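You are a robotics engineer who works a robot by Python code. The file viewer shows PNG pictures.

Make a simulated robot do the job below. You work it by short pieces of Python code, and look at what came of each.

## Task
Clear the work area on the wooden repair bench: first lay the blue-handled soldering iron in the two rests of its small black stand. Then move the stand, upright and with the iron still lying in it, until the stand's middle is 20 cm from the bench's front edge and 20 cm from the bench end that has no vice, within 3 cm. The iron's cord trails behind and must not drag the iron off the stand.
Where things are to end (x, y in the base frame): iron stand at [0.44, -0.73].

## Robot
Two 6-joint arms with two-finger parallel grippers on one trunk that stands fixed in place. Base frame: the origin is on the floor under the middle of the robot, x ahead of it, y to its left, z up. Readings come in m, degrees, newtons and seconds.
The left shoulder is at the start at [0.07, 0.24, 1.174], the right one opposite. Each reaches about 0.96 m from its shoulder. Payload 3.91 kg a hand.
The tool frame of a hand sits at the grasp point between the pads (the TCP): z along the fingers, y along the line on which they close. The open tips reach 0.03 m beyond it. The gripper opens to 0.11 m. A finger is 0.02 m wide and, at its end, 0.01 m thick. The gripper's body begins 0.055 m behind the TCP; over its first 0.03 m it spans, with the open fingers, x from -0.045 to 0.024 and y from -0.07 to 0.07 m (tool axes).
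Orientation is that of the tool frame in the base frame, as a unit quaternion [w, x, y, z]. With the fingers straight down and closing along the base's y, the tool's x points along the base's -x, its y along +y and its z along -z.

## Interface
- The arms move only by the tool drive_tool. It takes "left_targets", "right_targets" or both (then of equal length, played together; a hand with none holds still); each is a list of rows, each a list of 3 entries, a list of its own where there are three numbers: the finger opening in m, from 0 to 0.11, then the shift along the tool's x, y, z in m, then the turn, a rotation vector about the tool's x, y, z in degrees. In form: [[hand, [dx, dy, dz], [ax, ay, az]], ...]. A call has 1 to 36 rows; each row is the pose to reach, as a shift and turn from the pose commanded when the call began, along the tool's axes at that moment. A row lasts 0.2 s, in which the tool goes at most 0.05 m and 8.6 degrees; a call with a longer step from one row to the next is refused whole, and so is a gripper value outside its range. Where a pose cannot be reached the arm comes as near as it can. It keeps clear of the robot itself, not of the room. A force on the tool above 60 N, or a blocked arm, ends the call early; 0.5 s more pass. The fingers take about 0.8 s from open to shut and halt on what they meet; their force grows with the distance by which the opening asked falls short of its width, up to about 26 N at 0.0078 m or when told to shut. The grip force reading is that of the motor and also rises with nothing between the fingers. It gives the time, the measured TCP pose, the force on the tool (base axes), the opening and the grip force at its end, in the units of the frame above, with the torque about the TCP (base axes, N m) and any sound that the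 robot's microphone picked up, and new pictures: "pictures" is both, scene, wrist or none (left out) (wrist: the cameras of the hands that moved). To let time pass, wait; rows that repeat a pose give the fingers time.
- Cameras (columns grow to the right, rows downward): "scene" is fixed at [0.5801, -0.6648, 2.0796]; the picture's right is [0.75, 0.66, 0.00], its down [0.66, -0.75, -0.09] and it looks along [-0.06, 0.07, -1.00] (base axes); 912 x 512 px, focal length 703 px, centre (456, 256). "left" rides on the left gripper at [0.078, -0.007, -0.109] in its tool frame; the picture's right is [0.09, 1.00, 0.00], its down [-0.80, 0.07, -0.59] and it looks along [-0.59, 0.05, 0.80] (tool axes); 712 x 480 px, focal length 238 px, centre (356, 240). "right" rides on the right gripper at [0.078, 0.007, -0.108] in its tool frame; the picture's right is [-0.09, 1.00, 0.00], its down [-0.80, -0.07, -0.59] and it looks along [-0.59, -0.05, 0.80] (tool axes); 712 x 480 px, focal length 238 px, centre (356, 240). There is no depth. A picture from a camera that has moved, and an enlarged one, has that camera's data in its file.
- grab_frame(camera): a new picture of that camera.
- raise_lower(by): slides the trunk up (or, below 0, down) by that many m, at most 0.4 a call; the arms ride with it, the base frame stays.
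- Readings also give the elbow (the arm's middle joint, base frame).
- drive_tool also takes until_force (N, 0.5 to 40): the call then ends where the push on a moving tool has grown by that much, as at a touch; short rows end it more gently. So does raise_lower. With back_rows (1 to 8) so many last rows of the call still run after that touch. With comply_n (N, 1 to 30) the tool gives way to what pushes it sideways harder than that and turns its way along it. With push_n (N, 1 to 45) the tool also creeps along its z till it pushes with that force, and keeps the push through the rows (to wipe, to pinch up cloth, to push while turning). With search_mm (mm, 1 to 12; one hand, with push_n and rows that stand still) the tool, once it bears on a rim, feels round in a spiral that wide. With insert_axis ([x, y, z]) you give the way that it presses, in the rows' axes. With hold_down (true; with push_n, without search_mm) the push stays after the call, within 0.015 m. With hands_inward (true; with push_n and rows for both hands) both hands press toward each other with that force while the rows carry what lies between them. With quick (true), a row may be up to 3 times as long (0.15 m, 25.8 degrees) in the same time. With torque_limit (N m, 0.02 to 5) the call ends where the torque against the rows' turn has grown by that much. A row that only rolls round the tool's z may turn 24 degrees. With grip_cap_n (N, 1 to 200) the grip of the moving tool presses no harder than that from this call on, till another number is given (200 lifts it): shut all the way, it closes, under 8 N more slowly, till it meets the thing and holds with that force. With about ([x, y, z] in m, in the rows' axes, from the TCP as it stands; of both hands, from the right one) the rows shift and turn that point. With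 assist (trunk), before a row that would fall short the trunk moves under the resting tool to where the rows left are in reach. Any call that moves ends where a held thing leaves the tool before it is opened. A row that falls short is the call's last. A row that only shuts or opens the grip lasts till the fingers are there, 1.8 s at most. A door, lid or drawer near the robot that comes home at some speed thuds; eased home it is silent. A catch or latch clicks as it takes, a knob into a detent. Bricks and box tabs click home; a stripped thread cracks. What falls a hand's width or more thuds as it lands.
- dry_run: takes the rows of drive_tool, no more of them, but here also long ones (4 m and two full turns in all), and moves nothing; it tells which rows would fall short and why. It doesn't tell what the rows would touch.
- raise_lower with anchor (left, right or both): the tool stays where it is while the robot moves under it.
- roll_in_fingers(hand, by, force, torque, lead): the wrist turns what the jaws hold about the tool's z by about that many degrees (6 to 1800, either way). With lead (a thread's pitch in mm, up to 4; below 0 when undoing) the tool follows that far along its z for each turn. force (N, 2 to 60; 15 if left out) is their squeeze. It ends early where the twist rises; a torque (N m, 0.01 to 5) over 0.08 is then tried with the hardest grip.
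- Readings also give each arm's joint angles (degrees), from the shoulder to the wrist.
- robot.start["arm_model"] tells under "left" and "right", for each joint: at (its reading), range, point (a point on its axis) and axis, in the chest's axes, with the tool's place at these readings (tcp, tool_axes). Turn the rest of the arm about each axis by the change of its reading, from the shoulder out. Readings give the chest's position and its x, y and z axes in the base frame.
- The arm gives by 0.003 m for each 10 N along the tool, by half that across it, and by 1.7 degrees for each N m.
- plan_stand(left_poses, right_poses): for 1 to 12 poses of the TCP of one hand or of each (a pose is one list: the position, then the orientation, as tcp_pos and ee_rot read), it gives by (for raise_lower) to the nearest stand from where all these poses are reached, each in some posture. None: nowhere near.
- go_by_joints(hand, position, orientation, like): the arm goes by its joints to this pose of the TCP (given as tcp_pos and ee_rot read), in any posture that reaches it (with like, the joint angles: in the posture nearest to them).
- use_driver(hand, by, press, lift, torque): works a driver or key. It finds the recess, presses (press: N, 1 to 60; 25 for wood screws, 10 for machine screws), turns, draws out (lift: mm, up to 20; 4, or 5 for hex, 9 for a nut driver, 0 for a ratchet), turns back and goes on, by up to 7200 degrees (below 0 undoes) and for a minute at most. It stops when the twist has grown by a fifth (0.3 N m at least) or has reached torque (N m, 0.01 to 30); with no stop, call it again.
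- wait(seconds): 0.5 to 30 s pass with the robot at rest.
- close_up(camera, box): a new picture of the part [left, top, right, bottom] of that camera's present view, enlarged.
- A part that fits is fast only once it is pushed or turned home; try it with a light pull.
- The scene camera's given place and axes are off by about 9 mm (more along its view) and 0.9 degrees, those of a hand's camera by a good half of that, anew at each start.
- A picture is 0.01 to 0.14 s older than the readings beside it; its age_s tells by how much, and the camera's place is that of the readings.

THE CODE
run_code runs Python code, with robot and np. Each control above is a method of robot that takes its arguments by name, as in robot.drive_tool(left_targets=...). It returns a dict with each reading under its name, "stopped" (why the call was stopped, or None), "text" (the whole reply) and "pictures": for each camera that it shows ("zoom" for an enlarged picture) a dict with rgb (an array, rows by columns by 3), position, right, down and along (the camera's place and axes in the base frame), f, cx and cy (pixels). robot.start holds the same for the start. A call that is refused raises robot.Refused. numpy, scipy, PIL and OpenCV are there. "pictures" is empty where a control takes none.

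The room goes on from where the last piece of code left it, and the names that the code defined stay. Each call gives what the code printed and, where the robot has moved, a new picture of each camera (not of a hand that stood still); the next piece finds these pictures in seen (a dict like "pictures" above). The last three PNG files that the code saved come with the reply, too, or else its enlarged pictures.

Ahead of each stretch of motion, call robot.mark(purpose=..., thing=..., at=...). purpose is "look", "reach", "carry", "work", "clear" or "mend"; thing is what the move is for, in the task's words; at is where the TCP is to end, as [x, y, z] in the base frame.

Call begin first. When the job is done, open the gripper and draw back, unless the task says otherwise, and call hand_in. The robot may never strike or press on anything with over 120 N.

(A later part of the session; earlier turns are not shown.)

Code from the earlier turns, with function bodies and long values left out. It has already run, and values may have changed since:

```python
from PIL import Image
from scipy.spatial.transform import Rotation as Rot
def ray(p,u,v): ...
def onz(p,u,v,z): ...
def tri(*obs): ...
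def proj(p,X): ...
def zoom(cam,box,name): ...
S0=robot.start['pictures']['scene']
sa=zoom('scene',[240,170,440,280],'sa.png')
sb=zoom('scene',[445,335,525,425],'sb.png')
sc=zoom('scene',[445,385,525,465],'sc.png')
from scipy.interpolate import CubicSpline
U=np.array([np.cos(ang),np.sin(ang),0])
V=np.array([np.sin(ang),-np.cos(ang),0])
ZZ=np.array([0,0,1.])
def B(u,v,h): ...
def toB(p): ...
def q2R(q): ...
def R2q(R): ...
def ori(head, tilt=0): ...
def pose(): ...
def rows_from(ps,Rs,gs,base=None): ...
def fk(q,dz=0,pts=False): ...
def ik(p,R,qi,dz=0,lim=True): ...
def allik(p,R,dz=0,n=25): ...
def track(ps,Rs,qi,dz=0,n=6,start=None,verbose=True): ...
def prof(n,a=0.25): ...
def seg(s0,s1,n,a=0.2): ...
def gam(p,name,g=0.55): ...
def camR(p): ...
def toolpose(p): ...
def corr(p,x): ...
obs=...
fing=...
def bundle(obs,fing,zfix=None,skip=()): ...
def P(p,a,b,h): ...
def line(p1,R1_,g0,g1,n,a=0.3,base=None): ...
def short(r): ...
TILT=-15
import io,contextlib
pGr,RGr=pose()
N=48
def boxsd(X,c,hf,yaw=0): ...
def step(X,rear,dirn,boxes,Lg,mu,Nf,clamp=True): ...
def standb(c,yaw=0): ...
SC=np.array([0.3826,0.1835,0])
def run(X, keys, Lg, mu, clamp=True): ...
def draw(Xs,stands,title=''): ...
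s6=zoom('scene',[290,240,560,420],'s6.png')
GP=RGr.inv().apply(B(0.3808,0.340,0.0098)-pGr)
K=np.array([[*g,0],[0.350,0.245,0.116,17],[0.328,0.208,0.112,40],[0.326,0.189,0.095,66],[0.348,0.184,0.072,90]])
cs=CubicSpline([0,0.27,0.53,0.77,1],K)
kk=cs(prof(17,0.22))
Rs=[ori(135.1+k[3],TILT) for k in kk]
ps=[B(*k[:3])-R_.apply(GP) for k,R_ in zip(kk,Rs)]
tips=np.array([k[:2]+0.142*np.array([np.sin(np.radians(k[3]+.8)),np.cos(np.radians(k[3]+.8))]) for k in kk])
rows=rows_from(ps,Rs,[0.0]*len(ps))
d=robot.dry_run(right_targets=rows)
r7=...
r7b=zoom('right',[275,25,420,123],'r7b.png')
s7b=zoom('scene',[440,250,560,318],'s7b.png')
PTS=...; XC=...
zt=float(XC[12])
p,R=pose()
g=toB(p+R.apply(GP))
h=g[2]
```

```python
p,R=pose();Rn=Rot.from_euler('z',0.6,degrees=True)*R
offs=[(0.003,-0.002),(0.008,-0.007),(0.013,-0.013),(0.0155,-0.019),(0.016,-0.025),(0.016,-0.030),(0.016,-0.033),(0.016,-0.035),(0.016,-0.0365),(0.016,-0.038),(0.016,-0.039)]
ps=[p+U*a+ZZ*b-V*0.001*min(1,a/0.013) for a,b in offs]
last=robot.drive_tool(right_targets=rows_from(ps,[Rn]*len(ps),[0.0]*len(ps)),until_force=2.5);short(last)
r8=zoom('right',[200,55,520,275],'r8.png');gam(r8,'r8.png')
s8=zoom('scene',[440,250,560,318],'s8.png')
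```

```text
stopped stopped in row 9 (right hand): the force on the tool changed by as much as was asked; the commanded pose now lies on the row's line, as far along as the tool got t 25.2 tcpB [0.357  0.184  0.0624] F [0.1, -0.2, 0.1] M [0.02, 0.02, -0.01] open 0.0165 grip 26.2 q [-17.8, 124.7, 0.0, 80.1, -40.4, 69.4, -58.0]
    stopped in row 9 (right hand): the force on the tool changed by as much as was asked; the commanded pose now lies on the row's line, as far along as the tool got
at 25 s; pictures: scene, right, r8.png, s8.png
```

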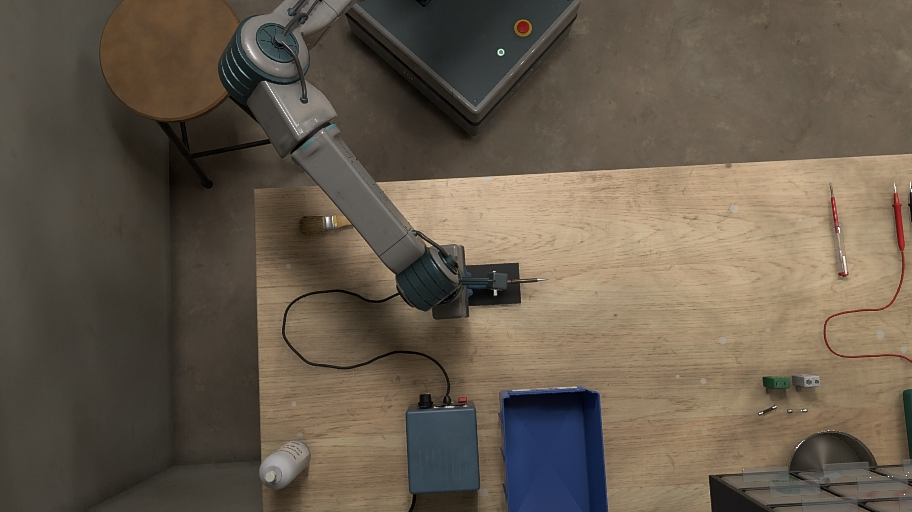

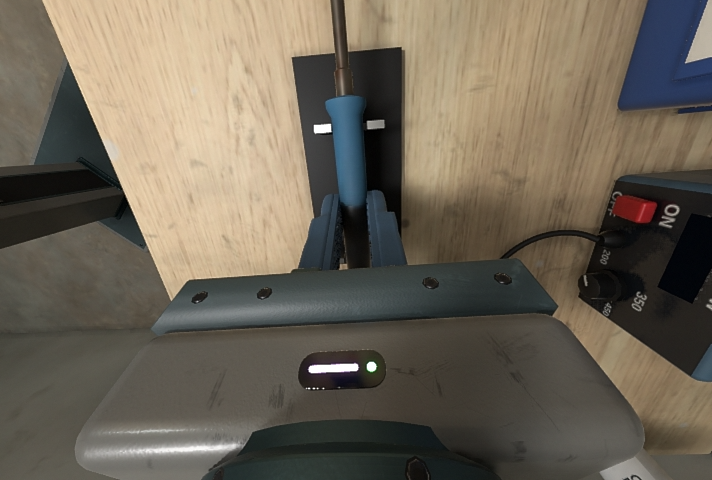

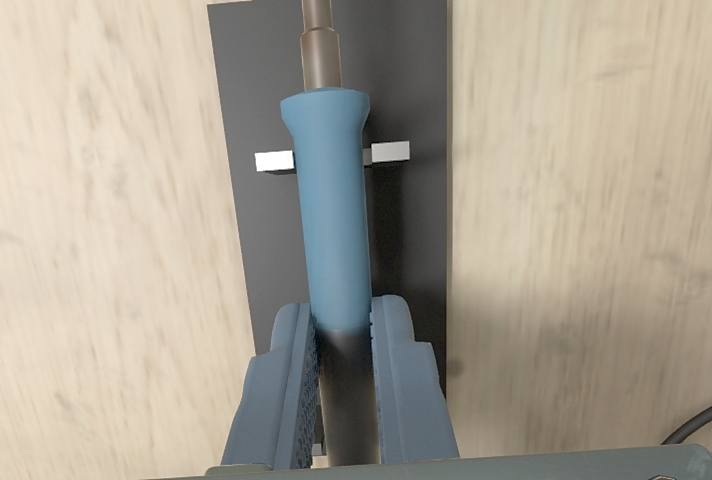

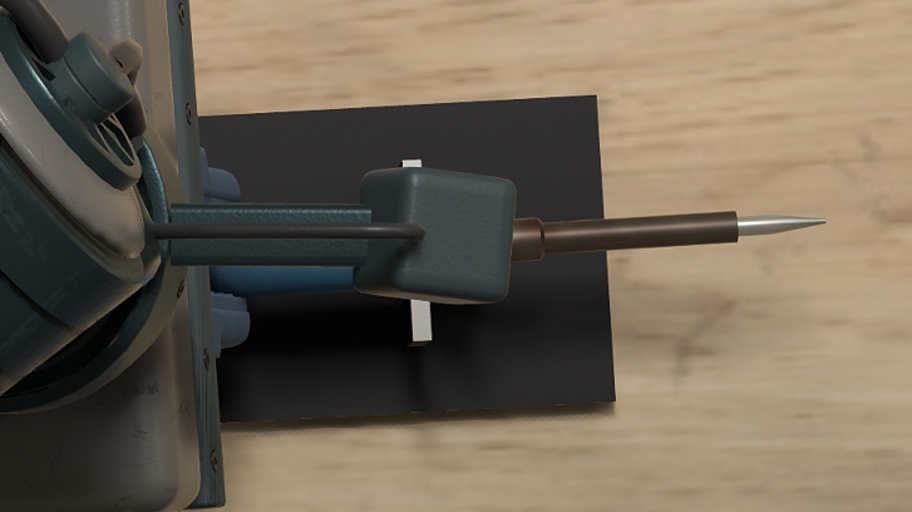

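```python
p,R=pose()
robot.mark(purpose='clear',thing='blue-handled soldering iron',at=[float(a) for a in p])
last=robot.drive_tool(right_targets=[[0.024,[0,0,0],[0,0,0]],[0.04,[0,0,0],[0,0,0]]]);short(last)
robot.mark(purpose='reach',thing='iron stand',at=[float(a) for a in B(0.381,0.1827,0.032)])
ps,Rs,gs=line(B(0.381,0.1827,0.050),ori(225.3,0),0.04,0.095,6)
gs=[0.06,0.08,0.095,0.095,0.095,0.095]
last=robot.drive_tool(right_targets=rows_from(ps,Rs,gs));short(last)
r9=zoom('right',[200,55,520,275],'r9.png');gam(r9,'r9.png')
s9=zoom('scene',[250,190,570,420],'s9.png')
```

```text
stopped None t 26.6 tcpB [0.3568 0.1835 0.0622] F [-0.7, -0.4, -1.1] M [0.01, -0.01, 0.0] open 0.04 grip 0.0 q [-17.8, 124.6, 0.0, 80.1, -40.4, 69.5, -57.9]
stopped None t 28.1 tcpB [0.3813 0.1825 0.0514] F [1.8, 0.0, 0.5] M [0.01, 0.0, 0.04] open 0.0949 grip 0.0 q [-26.7, 135.0, 0.0, 79.2, -41.9, 70.6, -53.1]
at 28 s; pictures: scene, right, r9.png, s9.png
```

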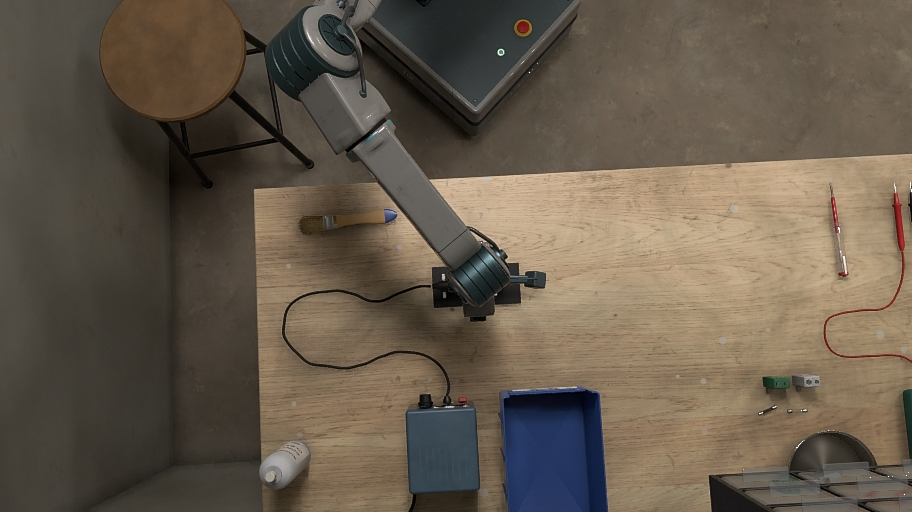

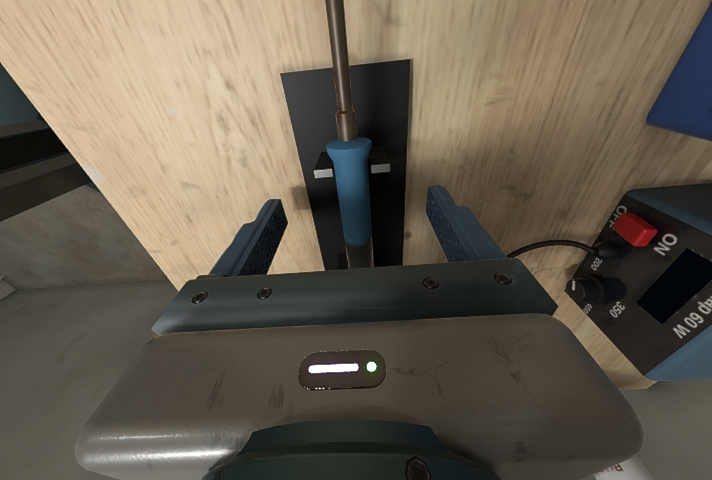

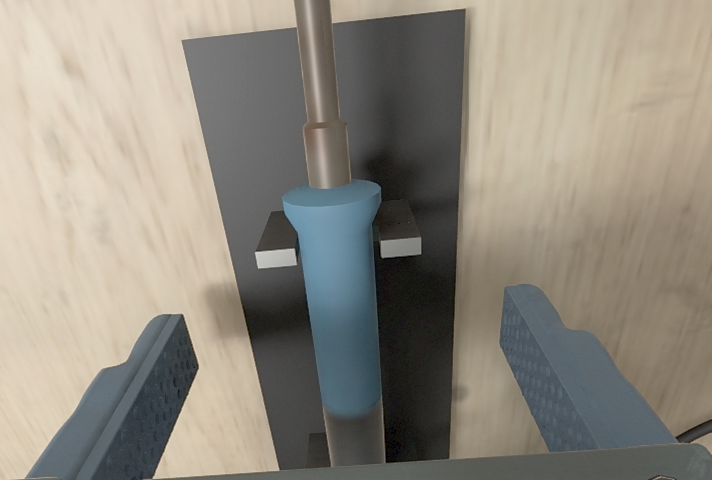

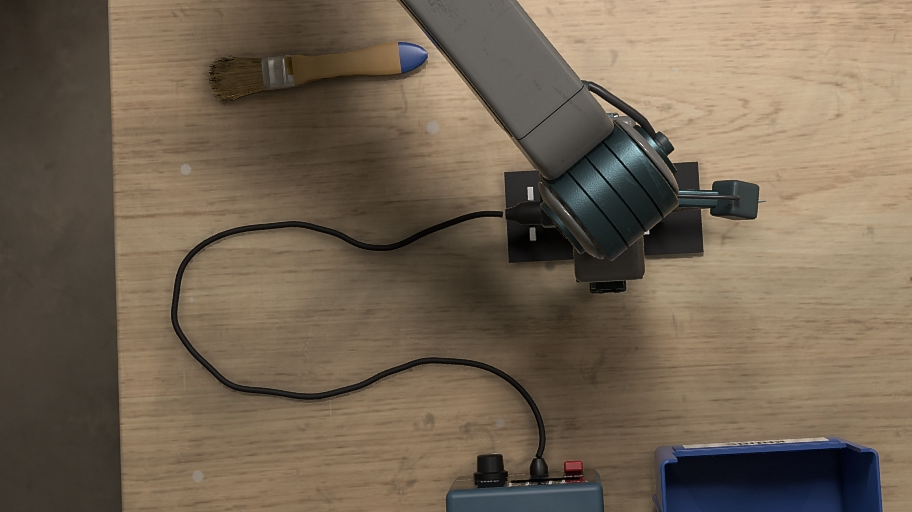

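```python
s9b=zoom('scene',[400,255,490,315],'s9b.png');gam(s9b,'s9b.png')
p,R=pose();Rn=ori(225.3,0)
print('edges',P(r9,279,466,0.006),P(r9,450,455,0.006),P(r9,182,40,0.006),P(r9,465,9,0.006))
hs=[0.047,0.042,0.038,0.0355,0.034,0.0325,0.031,0.0295,0.028,0.029]
ps=[B(0.381,0.1826,h) for h in hs]
last=robot.drive_tool(right_targets=rows_from(ps,[Rn]*len(ps),[0.088]*len(ps)),until_force=3,back_rows=1);short(last)
```

```text
edges [0.3104 0.1496 0.006 ] [0.3111 0.2202 0.006 ] [0.4558 0.1473 0.006 ] [0.4568 0.2174 0.006 ]
stopped None t 30.7 tcpB [0.3814 0.1819 0.0336] F [-0.4, -0.3, 0.0] M [0.01, -0.03, 0.0] open 0.0878 grip 0.0 q [-28.1, 134.4, 0.0, 80.0, -42.4, 68.9, -53.2]
    a touch in row 9; it went on from row 10
at 31 s; pictures: scene, right, s9b.png
```

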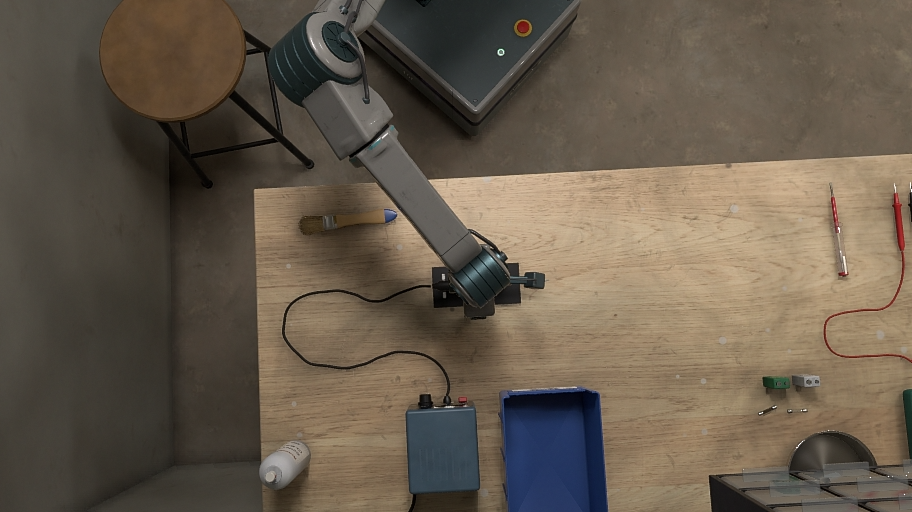

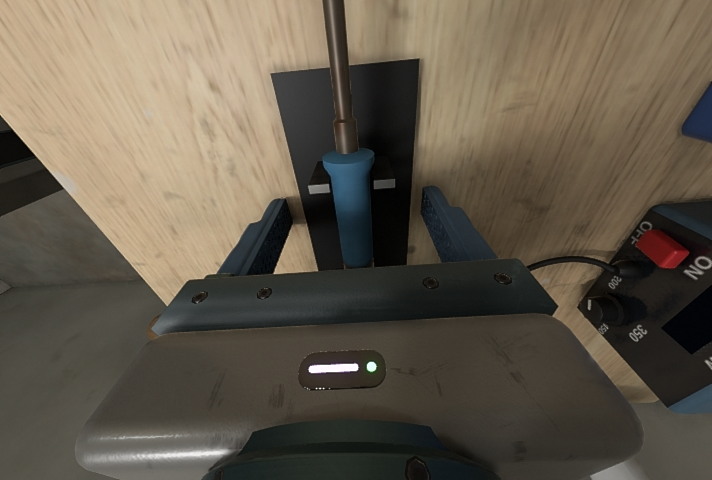

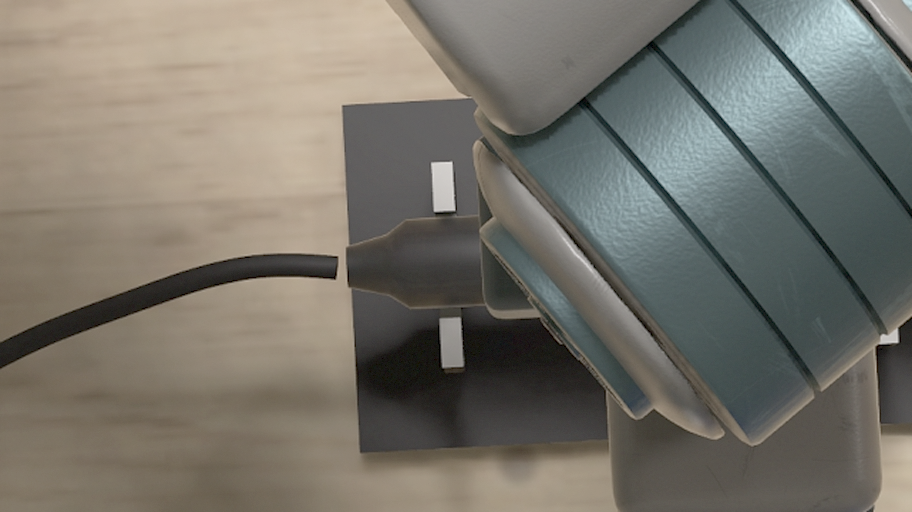

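```python
last=robot.drive_tool(right_targets=[[0.075,[0,0.001,0.0006],[0,0,0]],[0.055,[0,0.001,0.0006],[0,0,0]],[0.055,[0,0.001,0.0006],[0,0,0]]]);short(last)
r10=zoom('right',[200,50,520,270],'r10.png');gam(r10,'r10.png')
pSg,RSg=pose()
print('goal in bench frame',toB([0.44,-0.73,zt]))
c=P(sa,63,93,0);e=P(S0,911,154,0);f=P(S0,261,505,0);u_=(e-c)/np.linalg.norm(e-c);v_=(f-c)/np.linalg.norm(f-c);print(c,u_,v_,c+0.2*u_+0.2*v_)
# cord model from its present shape
cpx=[(505,214),(470,216),(430,230),(385,247),(340,235),(295,223),(240,229),(198,247),(178,280),(175,325),(200,360),(235,387),(280,394),(320,396),(370,381),(420,362),(470,361),(515,380),(538,415),(542,445),(539,458)]
hh=[0.037,0.034,0.024,0.012,0.005]+[0.0025]*12+[0.004,0.01,0.017,0.02]
cp=np.array([P(s9,a,b,h) for (a,b),h in zip(cpx,hh)])
sl_=np.r_[0,np.cumsum(np.linalg.norm(np.diff(cp,axis=0),axis=1))];print('length',sl_[-1])
X1c=CubicSpline(sl_,cp)(np.linspace(0,sl_[-1],N));L=np.linalg.norm(np.diff(X1c,axis=0),axis=1).mean()
def key(u,v,y,h=0): return [u-0.075*np.cos(np.radians(y)),v-0.075*np.sin(np.radians(y)),0.037+h,180+y,u,v,h,y]
rowsim=[]
for y in (0,-25,25):
    ims=[]
    for Lg in (0.06,0.08,0.11):
        o=run(X1c,[key(*SC[:2],0),key(0.29,0.19,y/2),key(0.2,0.2,y)],Lg,0.7);ims.append(draw([X1c]+o,[(SC,0),(np.array([0.2,0.2,0]),y)],f'yaw {y} Lg {Lg}'))
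    rowsim.append(np.hstack(ims))
Image.fromarray(np.vstack(rowsim)).save('sim.png')
```

```text
stopped None t 31.7 tcpB [0.3823 0.1837 0.0334] F [-0.4, 0.3, 0.6] M [0.16, 0.01, -0.01] open 0.0696 grip 25.6 q [-28.3, 134.5, 0.0, 79.6, -42.1, 69.1, -53.5]
goal in bench frame [0.1983 0.1949 0.    ]
[0.0011 0.0013 0.    ] [ 0.9998 -0.0181  0.    ] [0.0119 0.9999 0.    ] [0.2035 0.1976 0.    ]
length 0.6698912391505026
at 32 s; pictures: scene, right, r10.png, sim.png
```

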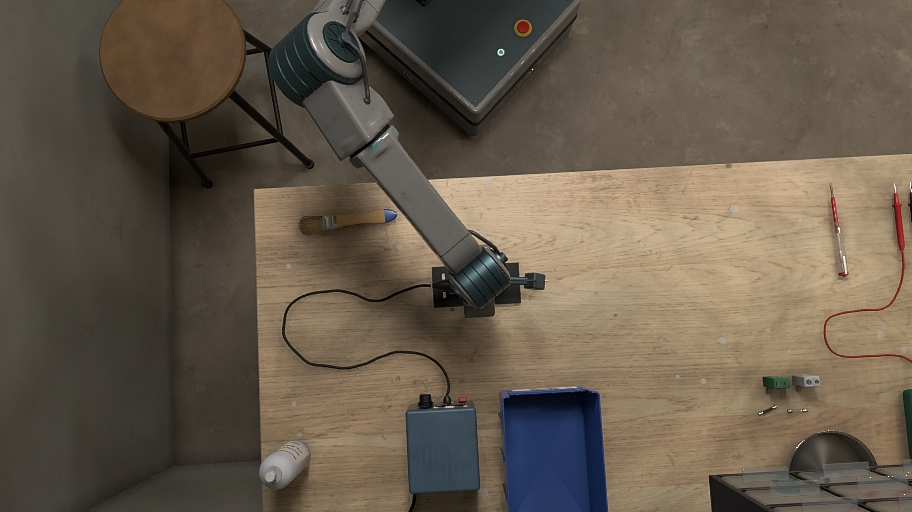

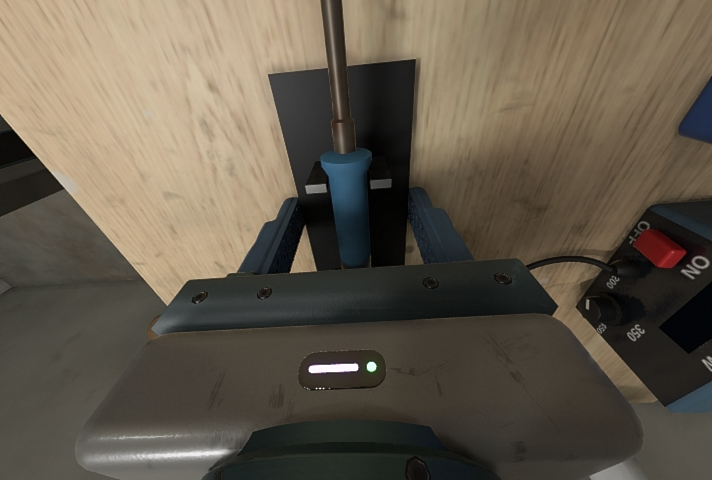

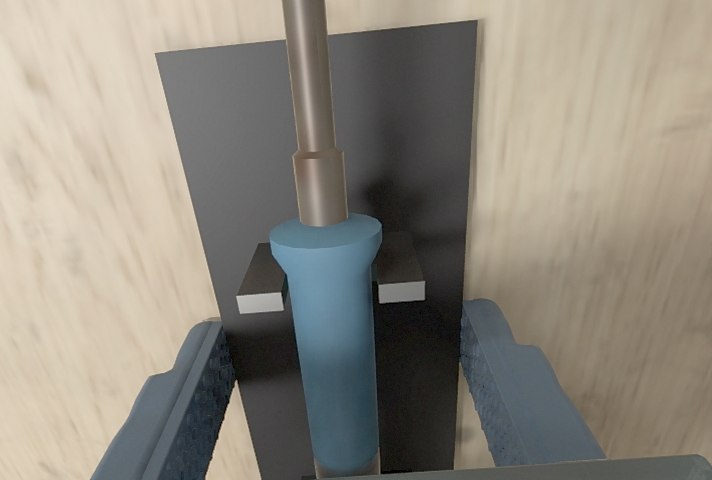

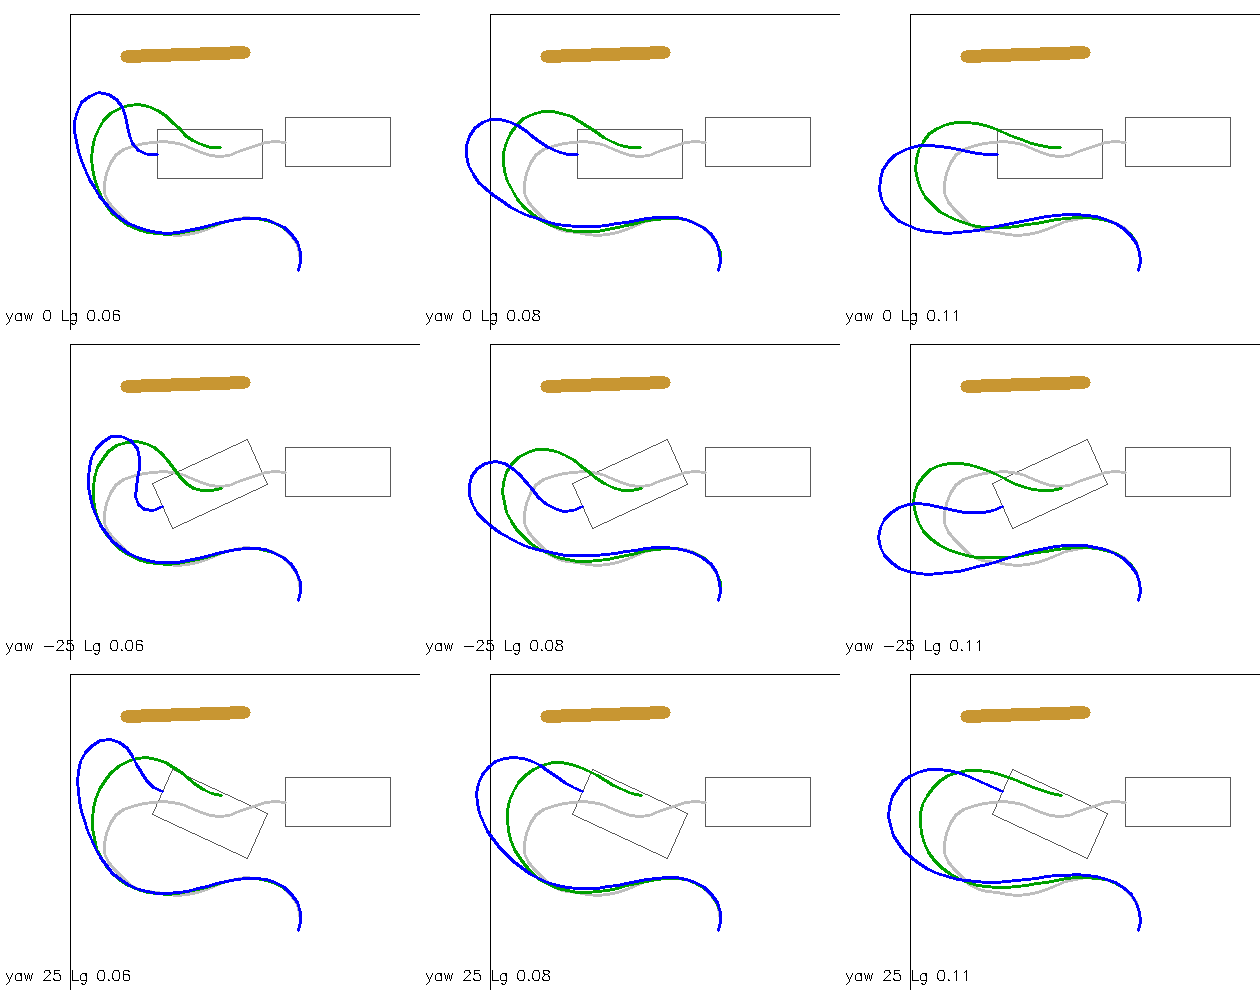

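```python
pGoal=B(0.202,0.1965,0);pGoal[2]=pSg[2]
robot.mark(purpose='carry',thing='iron stand with the soldering iron in it',at=[float(a) for a in pGoal])
p,R=pose();ss=np.r_[0,0,prof(12,0.3)];hz=np.r_[0.002,0.005,0.007,[0.008]*11]
ps=[p+(pGoal-p)*0.5*s+ZZ*h for s,h in zip(ss,hz)]
rows=rows_from(ps,[R]*len(ps),[0.055]*len(ps))
d=robot.dry_run(right_targets=rows+rows_from([pGoal],[R],[0.055]));print(d['text'])
if 'fall short' not in d['text']:
    last=robot.drive_tool(right_targets=rows);short(last)
    r11=zoom('right',[200,50,520,270],'r11.png');gam(r11,'r11.png')
    s11=zoom('scene',[210,190,530,420],'s11.png')
```

```text
every row is in reach
stopped stopped in row 11 (right hand): the held thing left the tool; the commanded pose is now the measured one t 34.2 tcpB [0.3143 0.1884 0.0399] F [-0.6, 0.1, 0.0] M [0.03, -0.01, -0.02] open 0.0549 grip 0.0 q [-20.3, 125.0, 0.0, 79.9, -52.3, 75.5, -54.1]
    stopped in row 11 (right hand): the held thing left the tool; the commanded pose is now the measured one
at 34 s; pictures: scene, right, r11.png, s11.png
```

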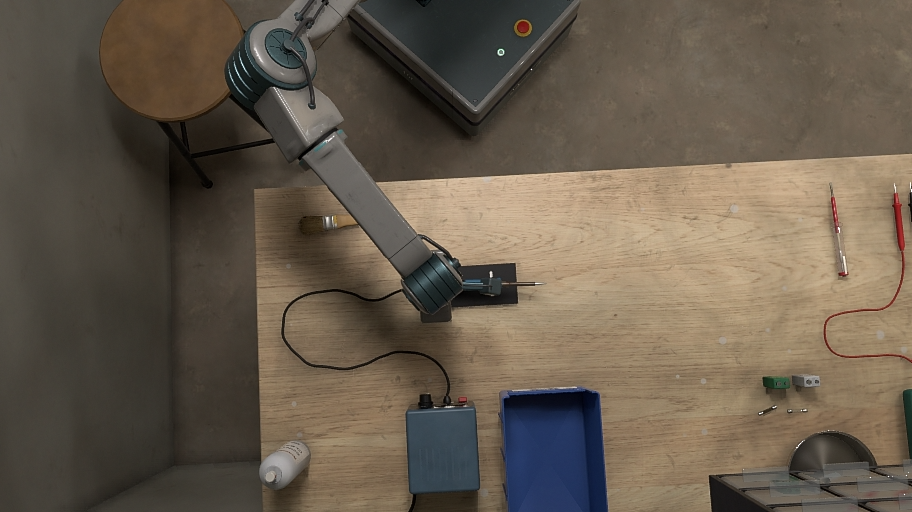

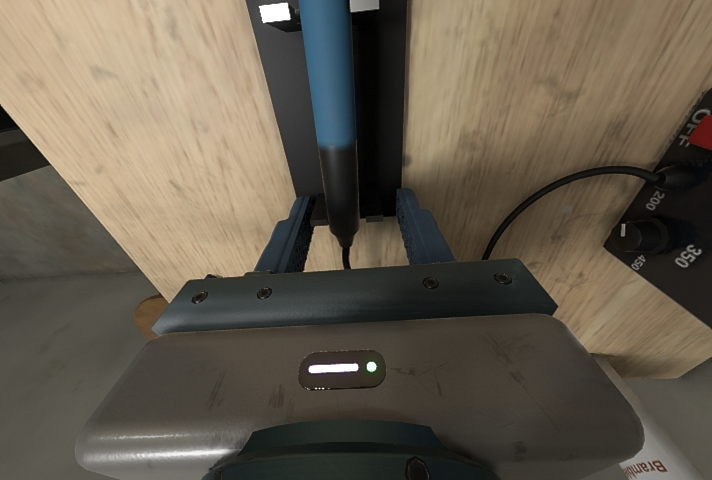

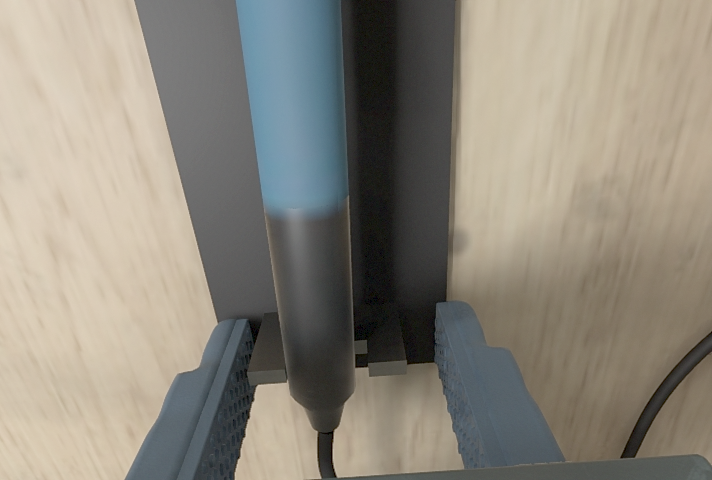

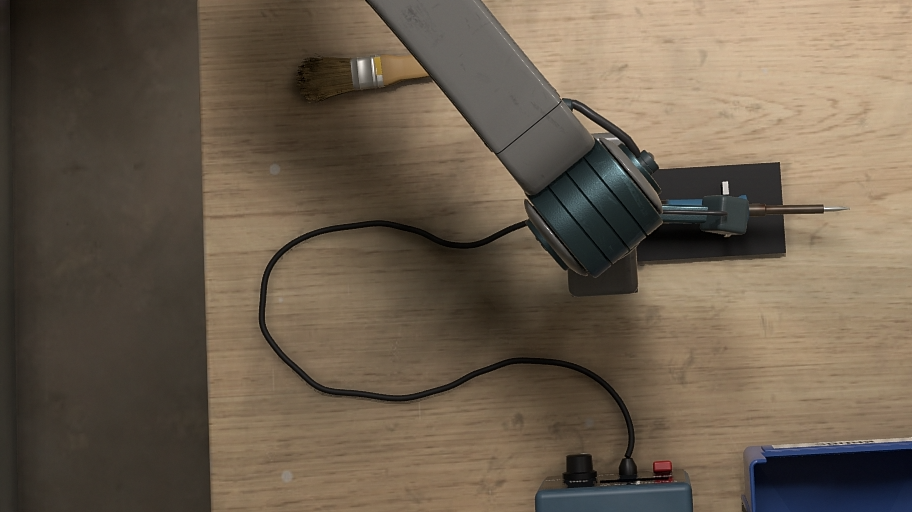

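```python
print(last['text'])
r12=zoom('right',[280,165,420,260],'r12.png');gam(r12,'r12.png',0.45)
r13=zoom('right',[230,0,430,135],'r13.png');gam(r13,'r13.png')
s12=zoom('scene',[440,250,560,318],'s12.png')
```

```text
time_s: 34.2
left_tcp_pos: [0.4505, 0.3774, 0.8773]
left_ee_rot: [-0.001, -0.001, 1.0, 0.001]
left_ft_force: [0.3, -0.3, 0.7]
left_moment: [-0.04, -0.02, 0.03]
left_opening: 0.1101
left_gripper_force: 0.2
left_joint angles: [-16.0, 144.6, 0.0, 121.6, 133.1, -49.8, 23.5]
left_elbow: [0.1817, 0.4782, 1.2908]
right_tcp_pos: [0.5185, -0.6443, 0.9173]
right_ee_rot: [-0.002, 0.922, 0.387, 0.001]
right_ft_force: [-0.6, 0.1, 0.0]
right_moment: [0.03, -0.01, -0.02]
right_opening: 0.0549
right_gripper_force: 0.0
right_joint angles: [-20.3, 125.0, 0.0, 79.9, -52.3, 75.5, -54.1]
right_elbow: [0.1717, -0.5764, 1.1835]
right joints allow a turn about the tool's z of: [220.0, -110.0]
trunk travel left (down, up): [-0.469, 0.471]
chest position: [0.0018, -0.0015, 0.9727]
chest axes: [[1.0, 0.0001, -0.0022], [-0.0001, 1.0, 0.001], [0.0022, -0.001, 1.0]]
stopped in row 11 (right hand): the held thing left the tool; the commanded pose is now the measured one
at 34 s; pictures: r12.png, r13.png, s12.png
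```

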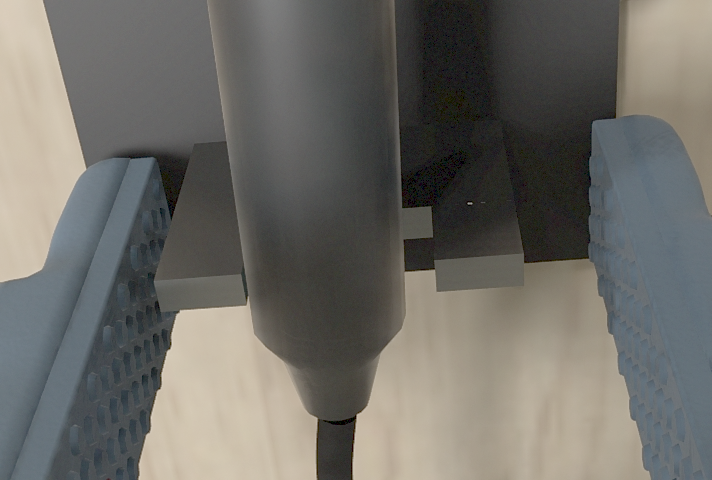

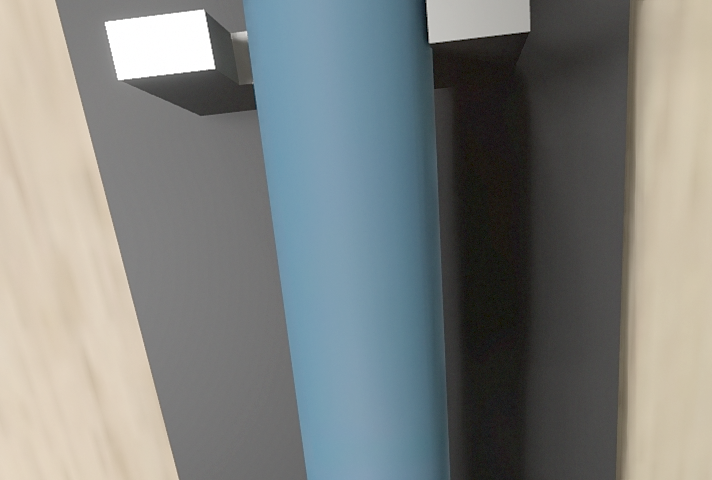

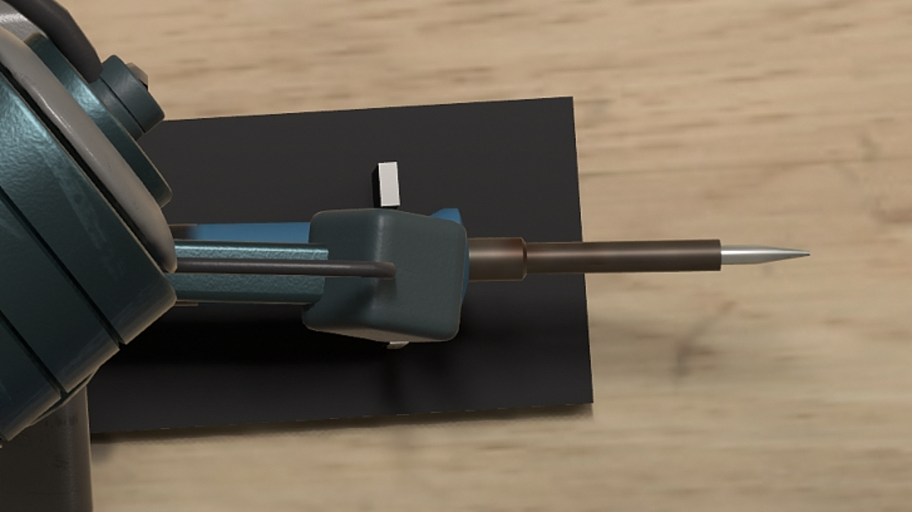

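```python
a=P(r12,155,279,0.04);b=P(r12,522,253,0.04);c=P(r12,163,310,0.04);d_=P(r12,524,285,0.04);m=(a+b+c+d_)/4;print(a,b,c,d_,m)
print('shoulder',P(r12,254,333,0.0368),P(r12,404,325,0.0368))
print('front rest',P(r13,117,80,0.04),P(r13,529,32,0.04))
pR=B(m[0],m[1],0.0415);Rn=ori(225.3,0)
robot.mark(purpose='mend',thing='iron stand',at=[float(x) for x in pR])
ps,Rs,gs=line(pR,Rn,0.055,0.055,3)
last=robot.drive_tool(right_targets=rows_from(ps+[pR]*2,Rs+[Rn]*2,gs+[0.046,0.046]));short(last)
p,R=pose();e=pR-p;print(e)
e=V*(e@V) if abs(e@V)>0.0008 else 0*V
last=robot.drive_tool(right_targets=rows_from([p+e]*3,[R]*3,[0.041,0.028,0.028]));short(last)
r14=zoom('right',[280,165,420,260],'r14.png');gam(r14,'r14.png',0.45)
```

```text
[0.322  0.1637 0.04  ] [0.3227 0.2037 0.04  ] [0.3179 0.1639 0.04  ] [0.3187 0.2039 0.04  ] [0.3203 0.1838 0.04  ]
shoulder [0.312  0.173  0.0368] [0.312  0.1904 0.0368]
front rest [0.4033 0.1616 0.04  ] [0.4041 0.2021 0.04  ]
stopped None t 36.1 tcpB [0.3216 0.1836 0.0419] F [0.0, 0.3, -0.3] M [-0.01, 0.01, -0.01] open 0.046 grip 0.1 q [-20.4, 125.7, 0.0, 80.7, -51.8, 75.1, -53.4]
[-0.0008 -0.001  -0.0004]
stopped None t 37.5 tcpB [0.3216 0.1853 0.0418] F [1.2, -1.6, 1.4] M [0.04, 0.0, -0.03] open 0.0401 grip 25.3 q [-20.0, 125.5, 0.0, 81.1, -52.4, 75.0, -52.9]
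at 38 s; pictures: scene, right, r14.png
```

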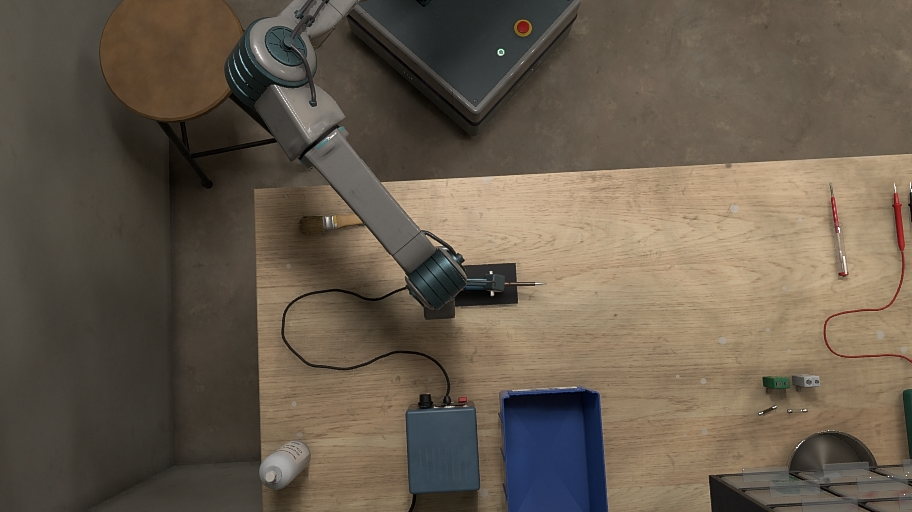

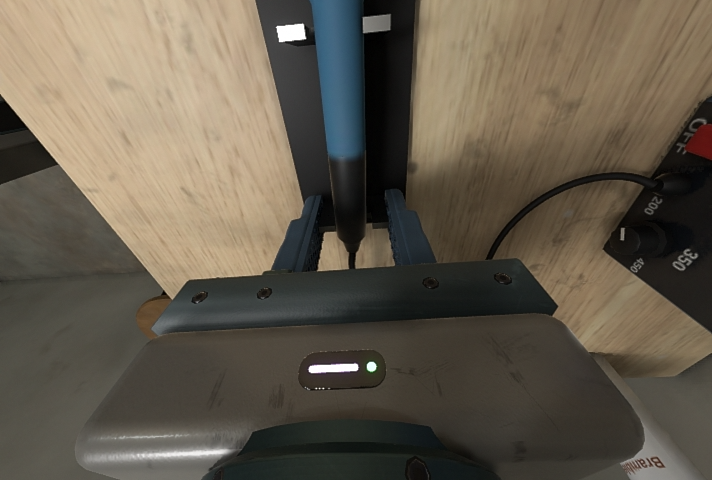

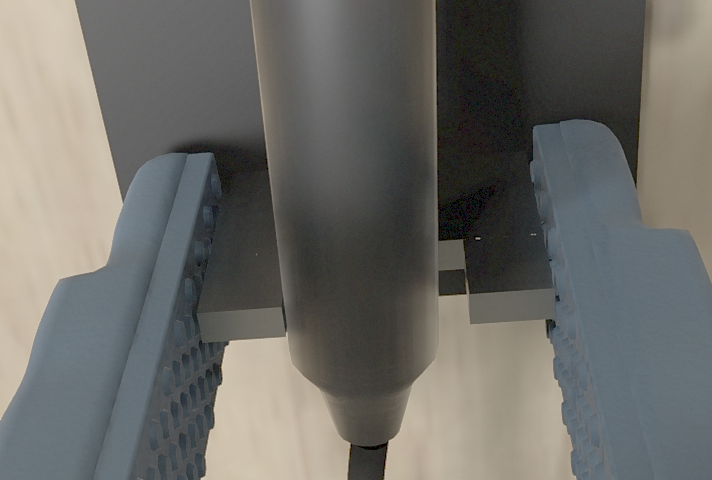

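```python
pSg,RSg=pose();qn=np.array(last['right_joint angles'])
MID=RSg.inv().apply(B(0.3773,0.1835,0.0418)-pSg);print(MID)
for y in (0,10,20):
    Rg=Rot.from_euler('z',-y,degrees=True)*RSg;pg=B(0.202,0.1965,0.0418)-Rg.apply(MID)
    print(y,pg);track([pg,pg+ZZ*0.1],[Rg]*2,qn,-0.2)
    print(robot.dry_run(right_targets=rows_from([pg,pg+ZZ*0.1],[Rg]*2,[0.028]*2))['text'])
```

```text
[ 0.0557 -0.0007  0.0001]
0 [ 0.4052 -0.7687  0.9192]
0 [ 18.  93.   0.  74. -93. 108. -62.] 0.0 elbow [ 0.08 -0.65  1.  ]
1 [  1. 113.   0.  66. -69. 100. -68.] 0.0 elbow [ 0.09 -0.62  1.14]
right hand would fall short: row 1 (row 1: the arm can't take that pose from this posture; short by 0.005 m and 0.0 degrees; another posture of the arm reaches the last pose; with assist the robot looks for a place from which the rows are in reach)
10 [ 0.3988 -0.7614  0.9192]
0 [ 22.  90.   0.  75. -96. 112. -52.] 0.0055 elbow [ 0.09 -0.65  0.98]
1 [  5. 112.   0.  69. -72. 102. -56.] 0.0007 elbow [ 0.08 -0.62  1.13]
right hand would fall short: row 1 (row 1: the arm can't take that pose from this posture; short by 0.022 m and 1.0 degrees; another posture of the arm reaches the last pose; with assist the robot looks for a place from which the rows are in reach)
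20 [ 0.3938 -0.7531  0.9192]
0 [ 22.  90.   0.  76. -96. 114. -41.] 0.0107 elbow [ 0.09 -0.65  0.98]
1 [  64.   70.    0.   71. -136.  143.  -56.] 0.0059 elbow [ 0.21 -0.63  0.93]
right hand would fall short: row 1, 2 (row 1: the arm can't take that pose from this posture; short by 0.033 m and 4.0 degrees; another posture of the arm reaches the last pose; with assist the robot looks for a place from which the rows are in reach)
at 38 s; pictures: scene
```

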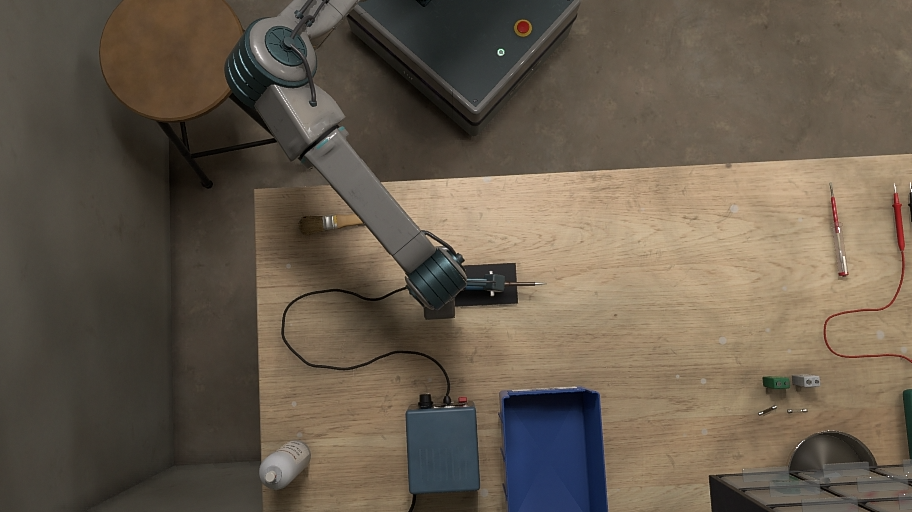

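```python
for y,dz in ((-15,-0.2),(-25,-0.2),(0,-0.25),(0,-0.27),(0,-0.30)):
    Rg=Rot.from_euler('z',-y,degrees=True)*RSg;pg=B(0.202,0.1965,0.0418)-Rg.apply(MID)
    print(y,dz,pg);track([pSg,(pSg+pg)/2,pg,pg+ZZ*0.1],[RSg,Rg,Rg,Rg],qn,dz)
    if dz==-0.2: print(robot.dry_run(right_targets=rows_from([pg,pg+ZZ*0.1],[Rg]*2,[0.028]*2))['text'])
```

```text
-15 -0.2 [ 0.4169 -0.7774  0.9192]
0 [-21. 126.   0.  80. -51.  75. -54.] 0.0 elbow [ 0.18 -0.57  1.19]
1 [-11. 114.   0.  77. -64.  85. -72.] 0.0 elbow [ 0.12 -0.61  1.13]
2 [  3. 103.   0.  70. -79.  97. -80.] 0.0 elbow [ 0.09 -0.64  1.06]
3 [ -4. 116.   0.  62. -65.  98. -86.] 0.0 elbow [ 0.1  -0.61  1.15]
every row is in reach
-25 -0.2 [ 0.4258 -0.7813  0.9192]
0 [-21. 126.   0.  80. -51.  75. -54.] 0.0 elbow [ 0.18 -0.57  1.19]
1 [-13. 115.   0.  76. -63.  84. -83.] 0.0 elbow [ 0.13 -0.61  1.14]
2 [ -3. 106.   0.  68. -74.  93. -92.] 0.0 elbow [ 0.1  -0.63  1.09]
3 [ -8. 118.   0.  59. -62.  97. -97.] 0.0 elbow [ 0.12 -0.6   1.16]
every row is in reach
0 -0.25 [ 0.4052 -0.7687  0.9192]
0 [-19. 129.   0.  77. -48.  79. -56.] 0.0 elbow [ 0.17 -0.56  1.16]
1 [ -8. 117.   0.  75. -62.  89. -58.] 0.0 elbow [ 0.12 -0.6   1.11]
2 [  6. 106.   0.  71. -77. 101. -65.] 0.0 elbow [ 0.08 -0.63  1.04]
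3 [ -3. 120.   0.  60. -63. 102. -72.] 0.0 elbow [ 0.1  -0.6   1.12]
0 -0.27 [ 0.4052 -0.7687  0.9192]
0 [-18. 130.   0.  75. -47.  81. -57.] 0.0 elbow [ 0.17 -0.55  1.15]
1 [ -8. 119.   0.  74. -60.  90. -60.] 0.0 elbow [ 0.12 -0.6   1.1 ]
2 [  4. 109.   0.  69. -74. 100. -66.] 0.0 elbow [ 0.08 -0.63  1.04]
3 [ -4. 122.   0.  57. -60. 103. -74.] 0.0 elbow [ 0.11 -0.59  1.12]
0 -0.3 [ 0.4052 -0.7687  0.9192]
0 [-18. 132.   0.  72. -45.  84. -58.] 0.0 elbow [ 0.17 -0.54  1.13]
1 [ -8. 122.   0.  71. -57.  92. -62.] 0.0 elbow [ 0.12 -0.59  1.09]
2 [  1. 113.   0.  66. -69. 100. -68.] 0.0 elbow [ 0.09 -0.62  1.04]
3 [ -7. 125.   0.  52. -57. 105. -77.] 0.0 elbow [ 0.12 -0.57  1.11]
at 38 s; pictures: scene
```

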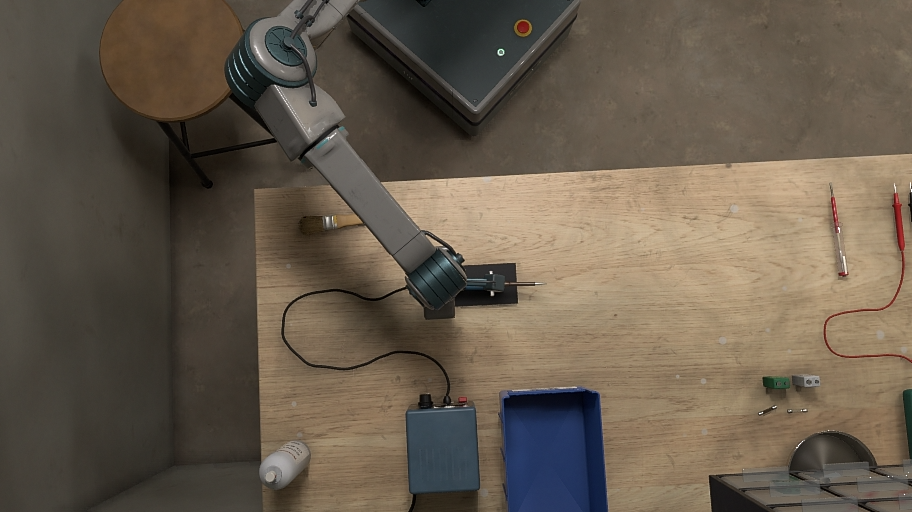

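```python
YAW=12
Rg=Rot.from_euler('z',YAW,degrees=True)*RSg;pg=B(0.203,0.197,0.0418)-Rg.apply(MID)
robot.mark(purpose='carry',thing='iron stand with the soldering iron in it',at=[float(a) for a in pg])
r15a=robot.close_up(camera='right',box=[170,0,570,270])['pictures']['zoom']
def carry(s0,s1,n,hz):
    ss=s0+(s1-s0)*prof(n,0.3)
    return rows_from([pSg+(pg-pSg)*s+ZZ*h for s,h in zip(ss,hz)],[Rot.from_euler('z',YAW*s,degrees=True)*RSg for s in ss],[0.028]*n)
rows=carry(0,0.42,13,[0.001,0.002,0.003]+[0.0035]*10)
last=robot.drive_tool(right_targets=rows);short(last)
r15=zoom('right',[170,0,570,270],'r15.png')
Image.fromarray((255*(np.hstack([r15a['rgb'][:,120:520],r15['rgb'][:,120:520]])/255.)**0.5).astype(np.uint8)).save('r15.png')
s15=zoom('scene',[210,190,530,420],'s15.png')
```

```text
stopped None t 40.5 tcpB [0.2482 0.1955 0.0455] F [0.5, 0.9, -1.9] M [-0.01, -0.05, 0.06] open 0.0401 grip 25.7 q [-11.3, 115.6, 0.0, 78.1, -62.8, 84.0, -60.9]
at 40 s; pictures: scene, right, r15.png, s15.png
```

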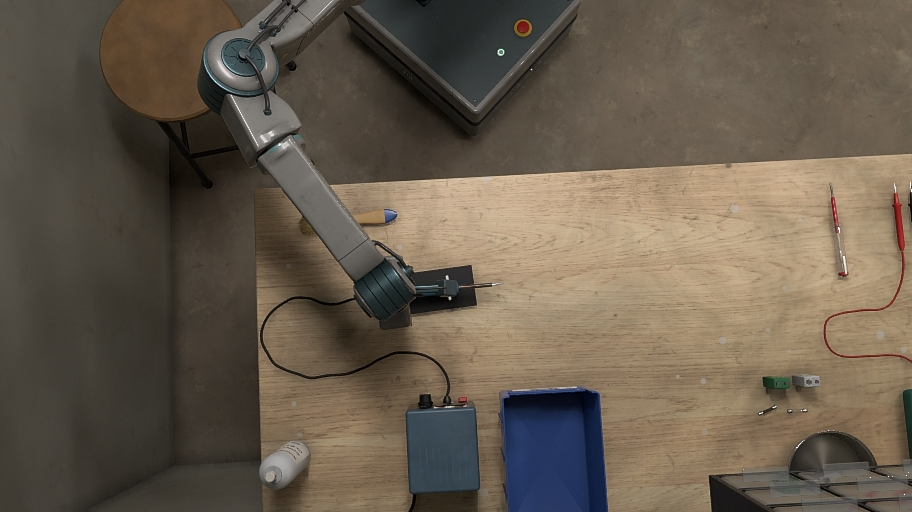

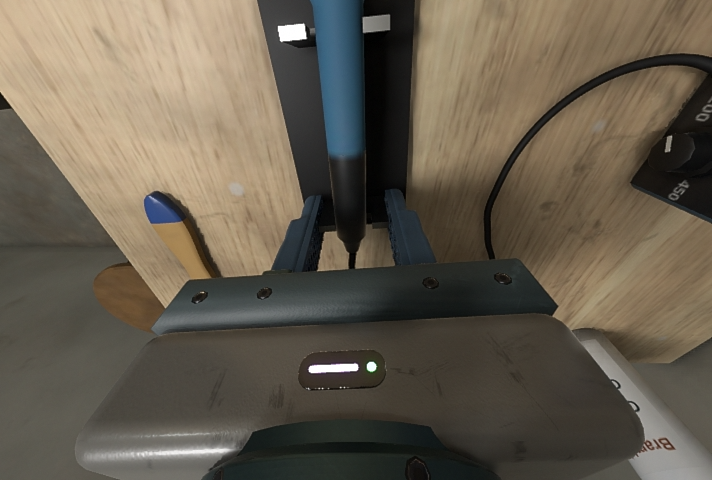

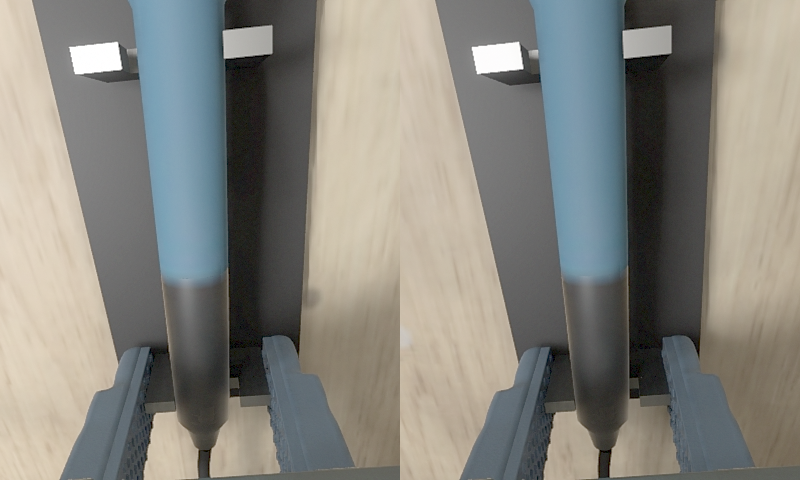

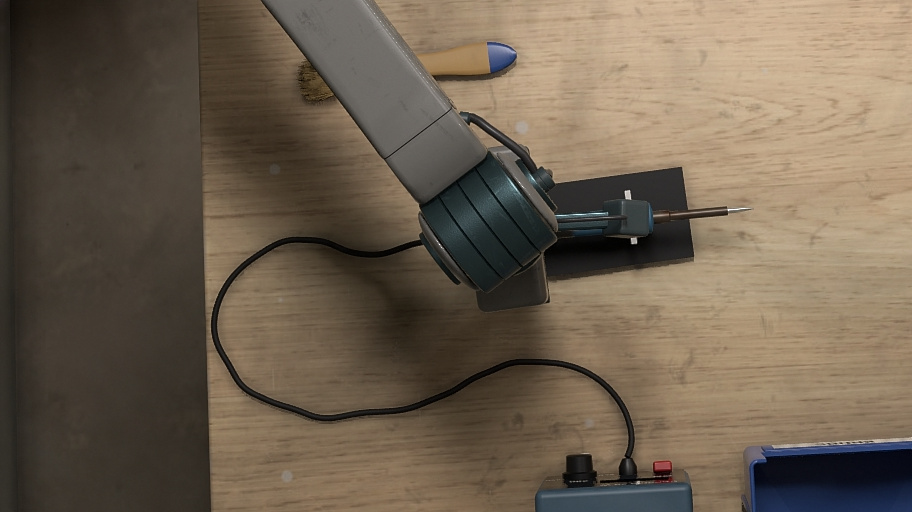

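```python
rows=carry(0.42,1,19,[0.0035]*15+[0.003,0.002,0.001,0.0])
d=robot.dry_run(right_targets=rows);print(d['text'])
if 'fall short' not in d['text']:
    last=robot.drive_tool(right_targets=rows);short(last)
    r16=zoom('right',[170,0,570,270],'r16.png')
    Image.fromarray((255*(np.hstack([r15a['rgb'][:,120:520],r16['rgb'][:,120:520]])/255.)**0.5).astype(np.uint8)).save('r16.png')
    s16=zoom('scene',[190,190,510,420],'s16.png')
    p,R=pose();print('middle',p+R.apply(MID),toB(p+R.apply(MID)),R.as_matrix()[:,2])
```

```text
every row is in reach
stopped None t 44.5 tcpB [0.149  0.2083 0.0414] F [1.0, -0.4, -1.8] M [0.22, -0.07, -0.09] open 0.0401 grip 25.6 q [7.0, 100.2, 0.0, 71.7, -82.3, 99.2, -75.5]
middle [ 0.4435 -0.7267  0.9189] [0.2031 0.195  0.0416] [ 0.0099 -0.0014 -0.9999]
at 45 s; pictures: scene, right, r16.png, s16.png
```

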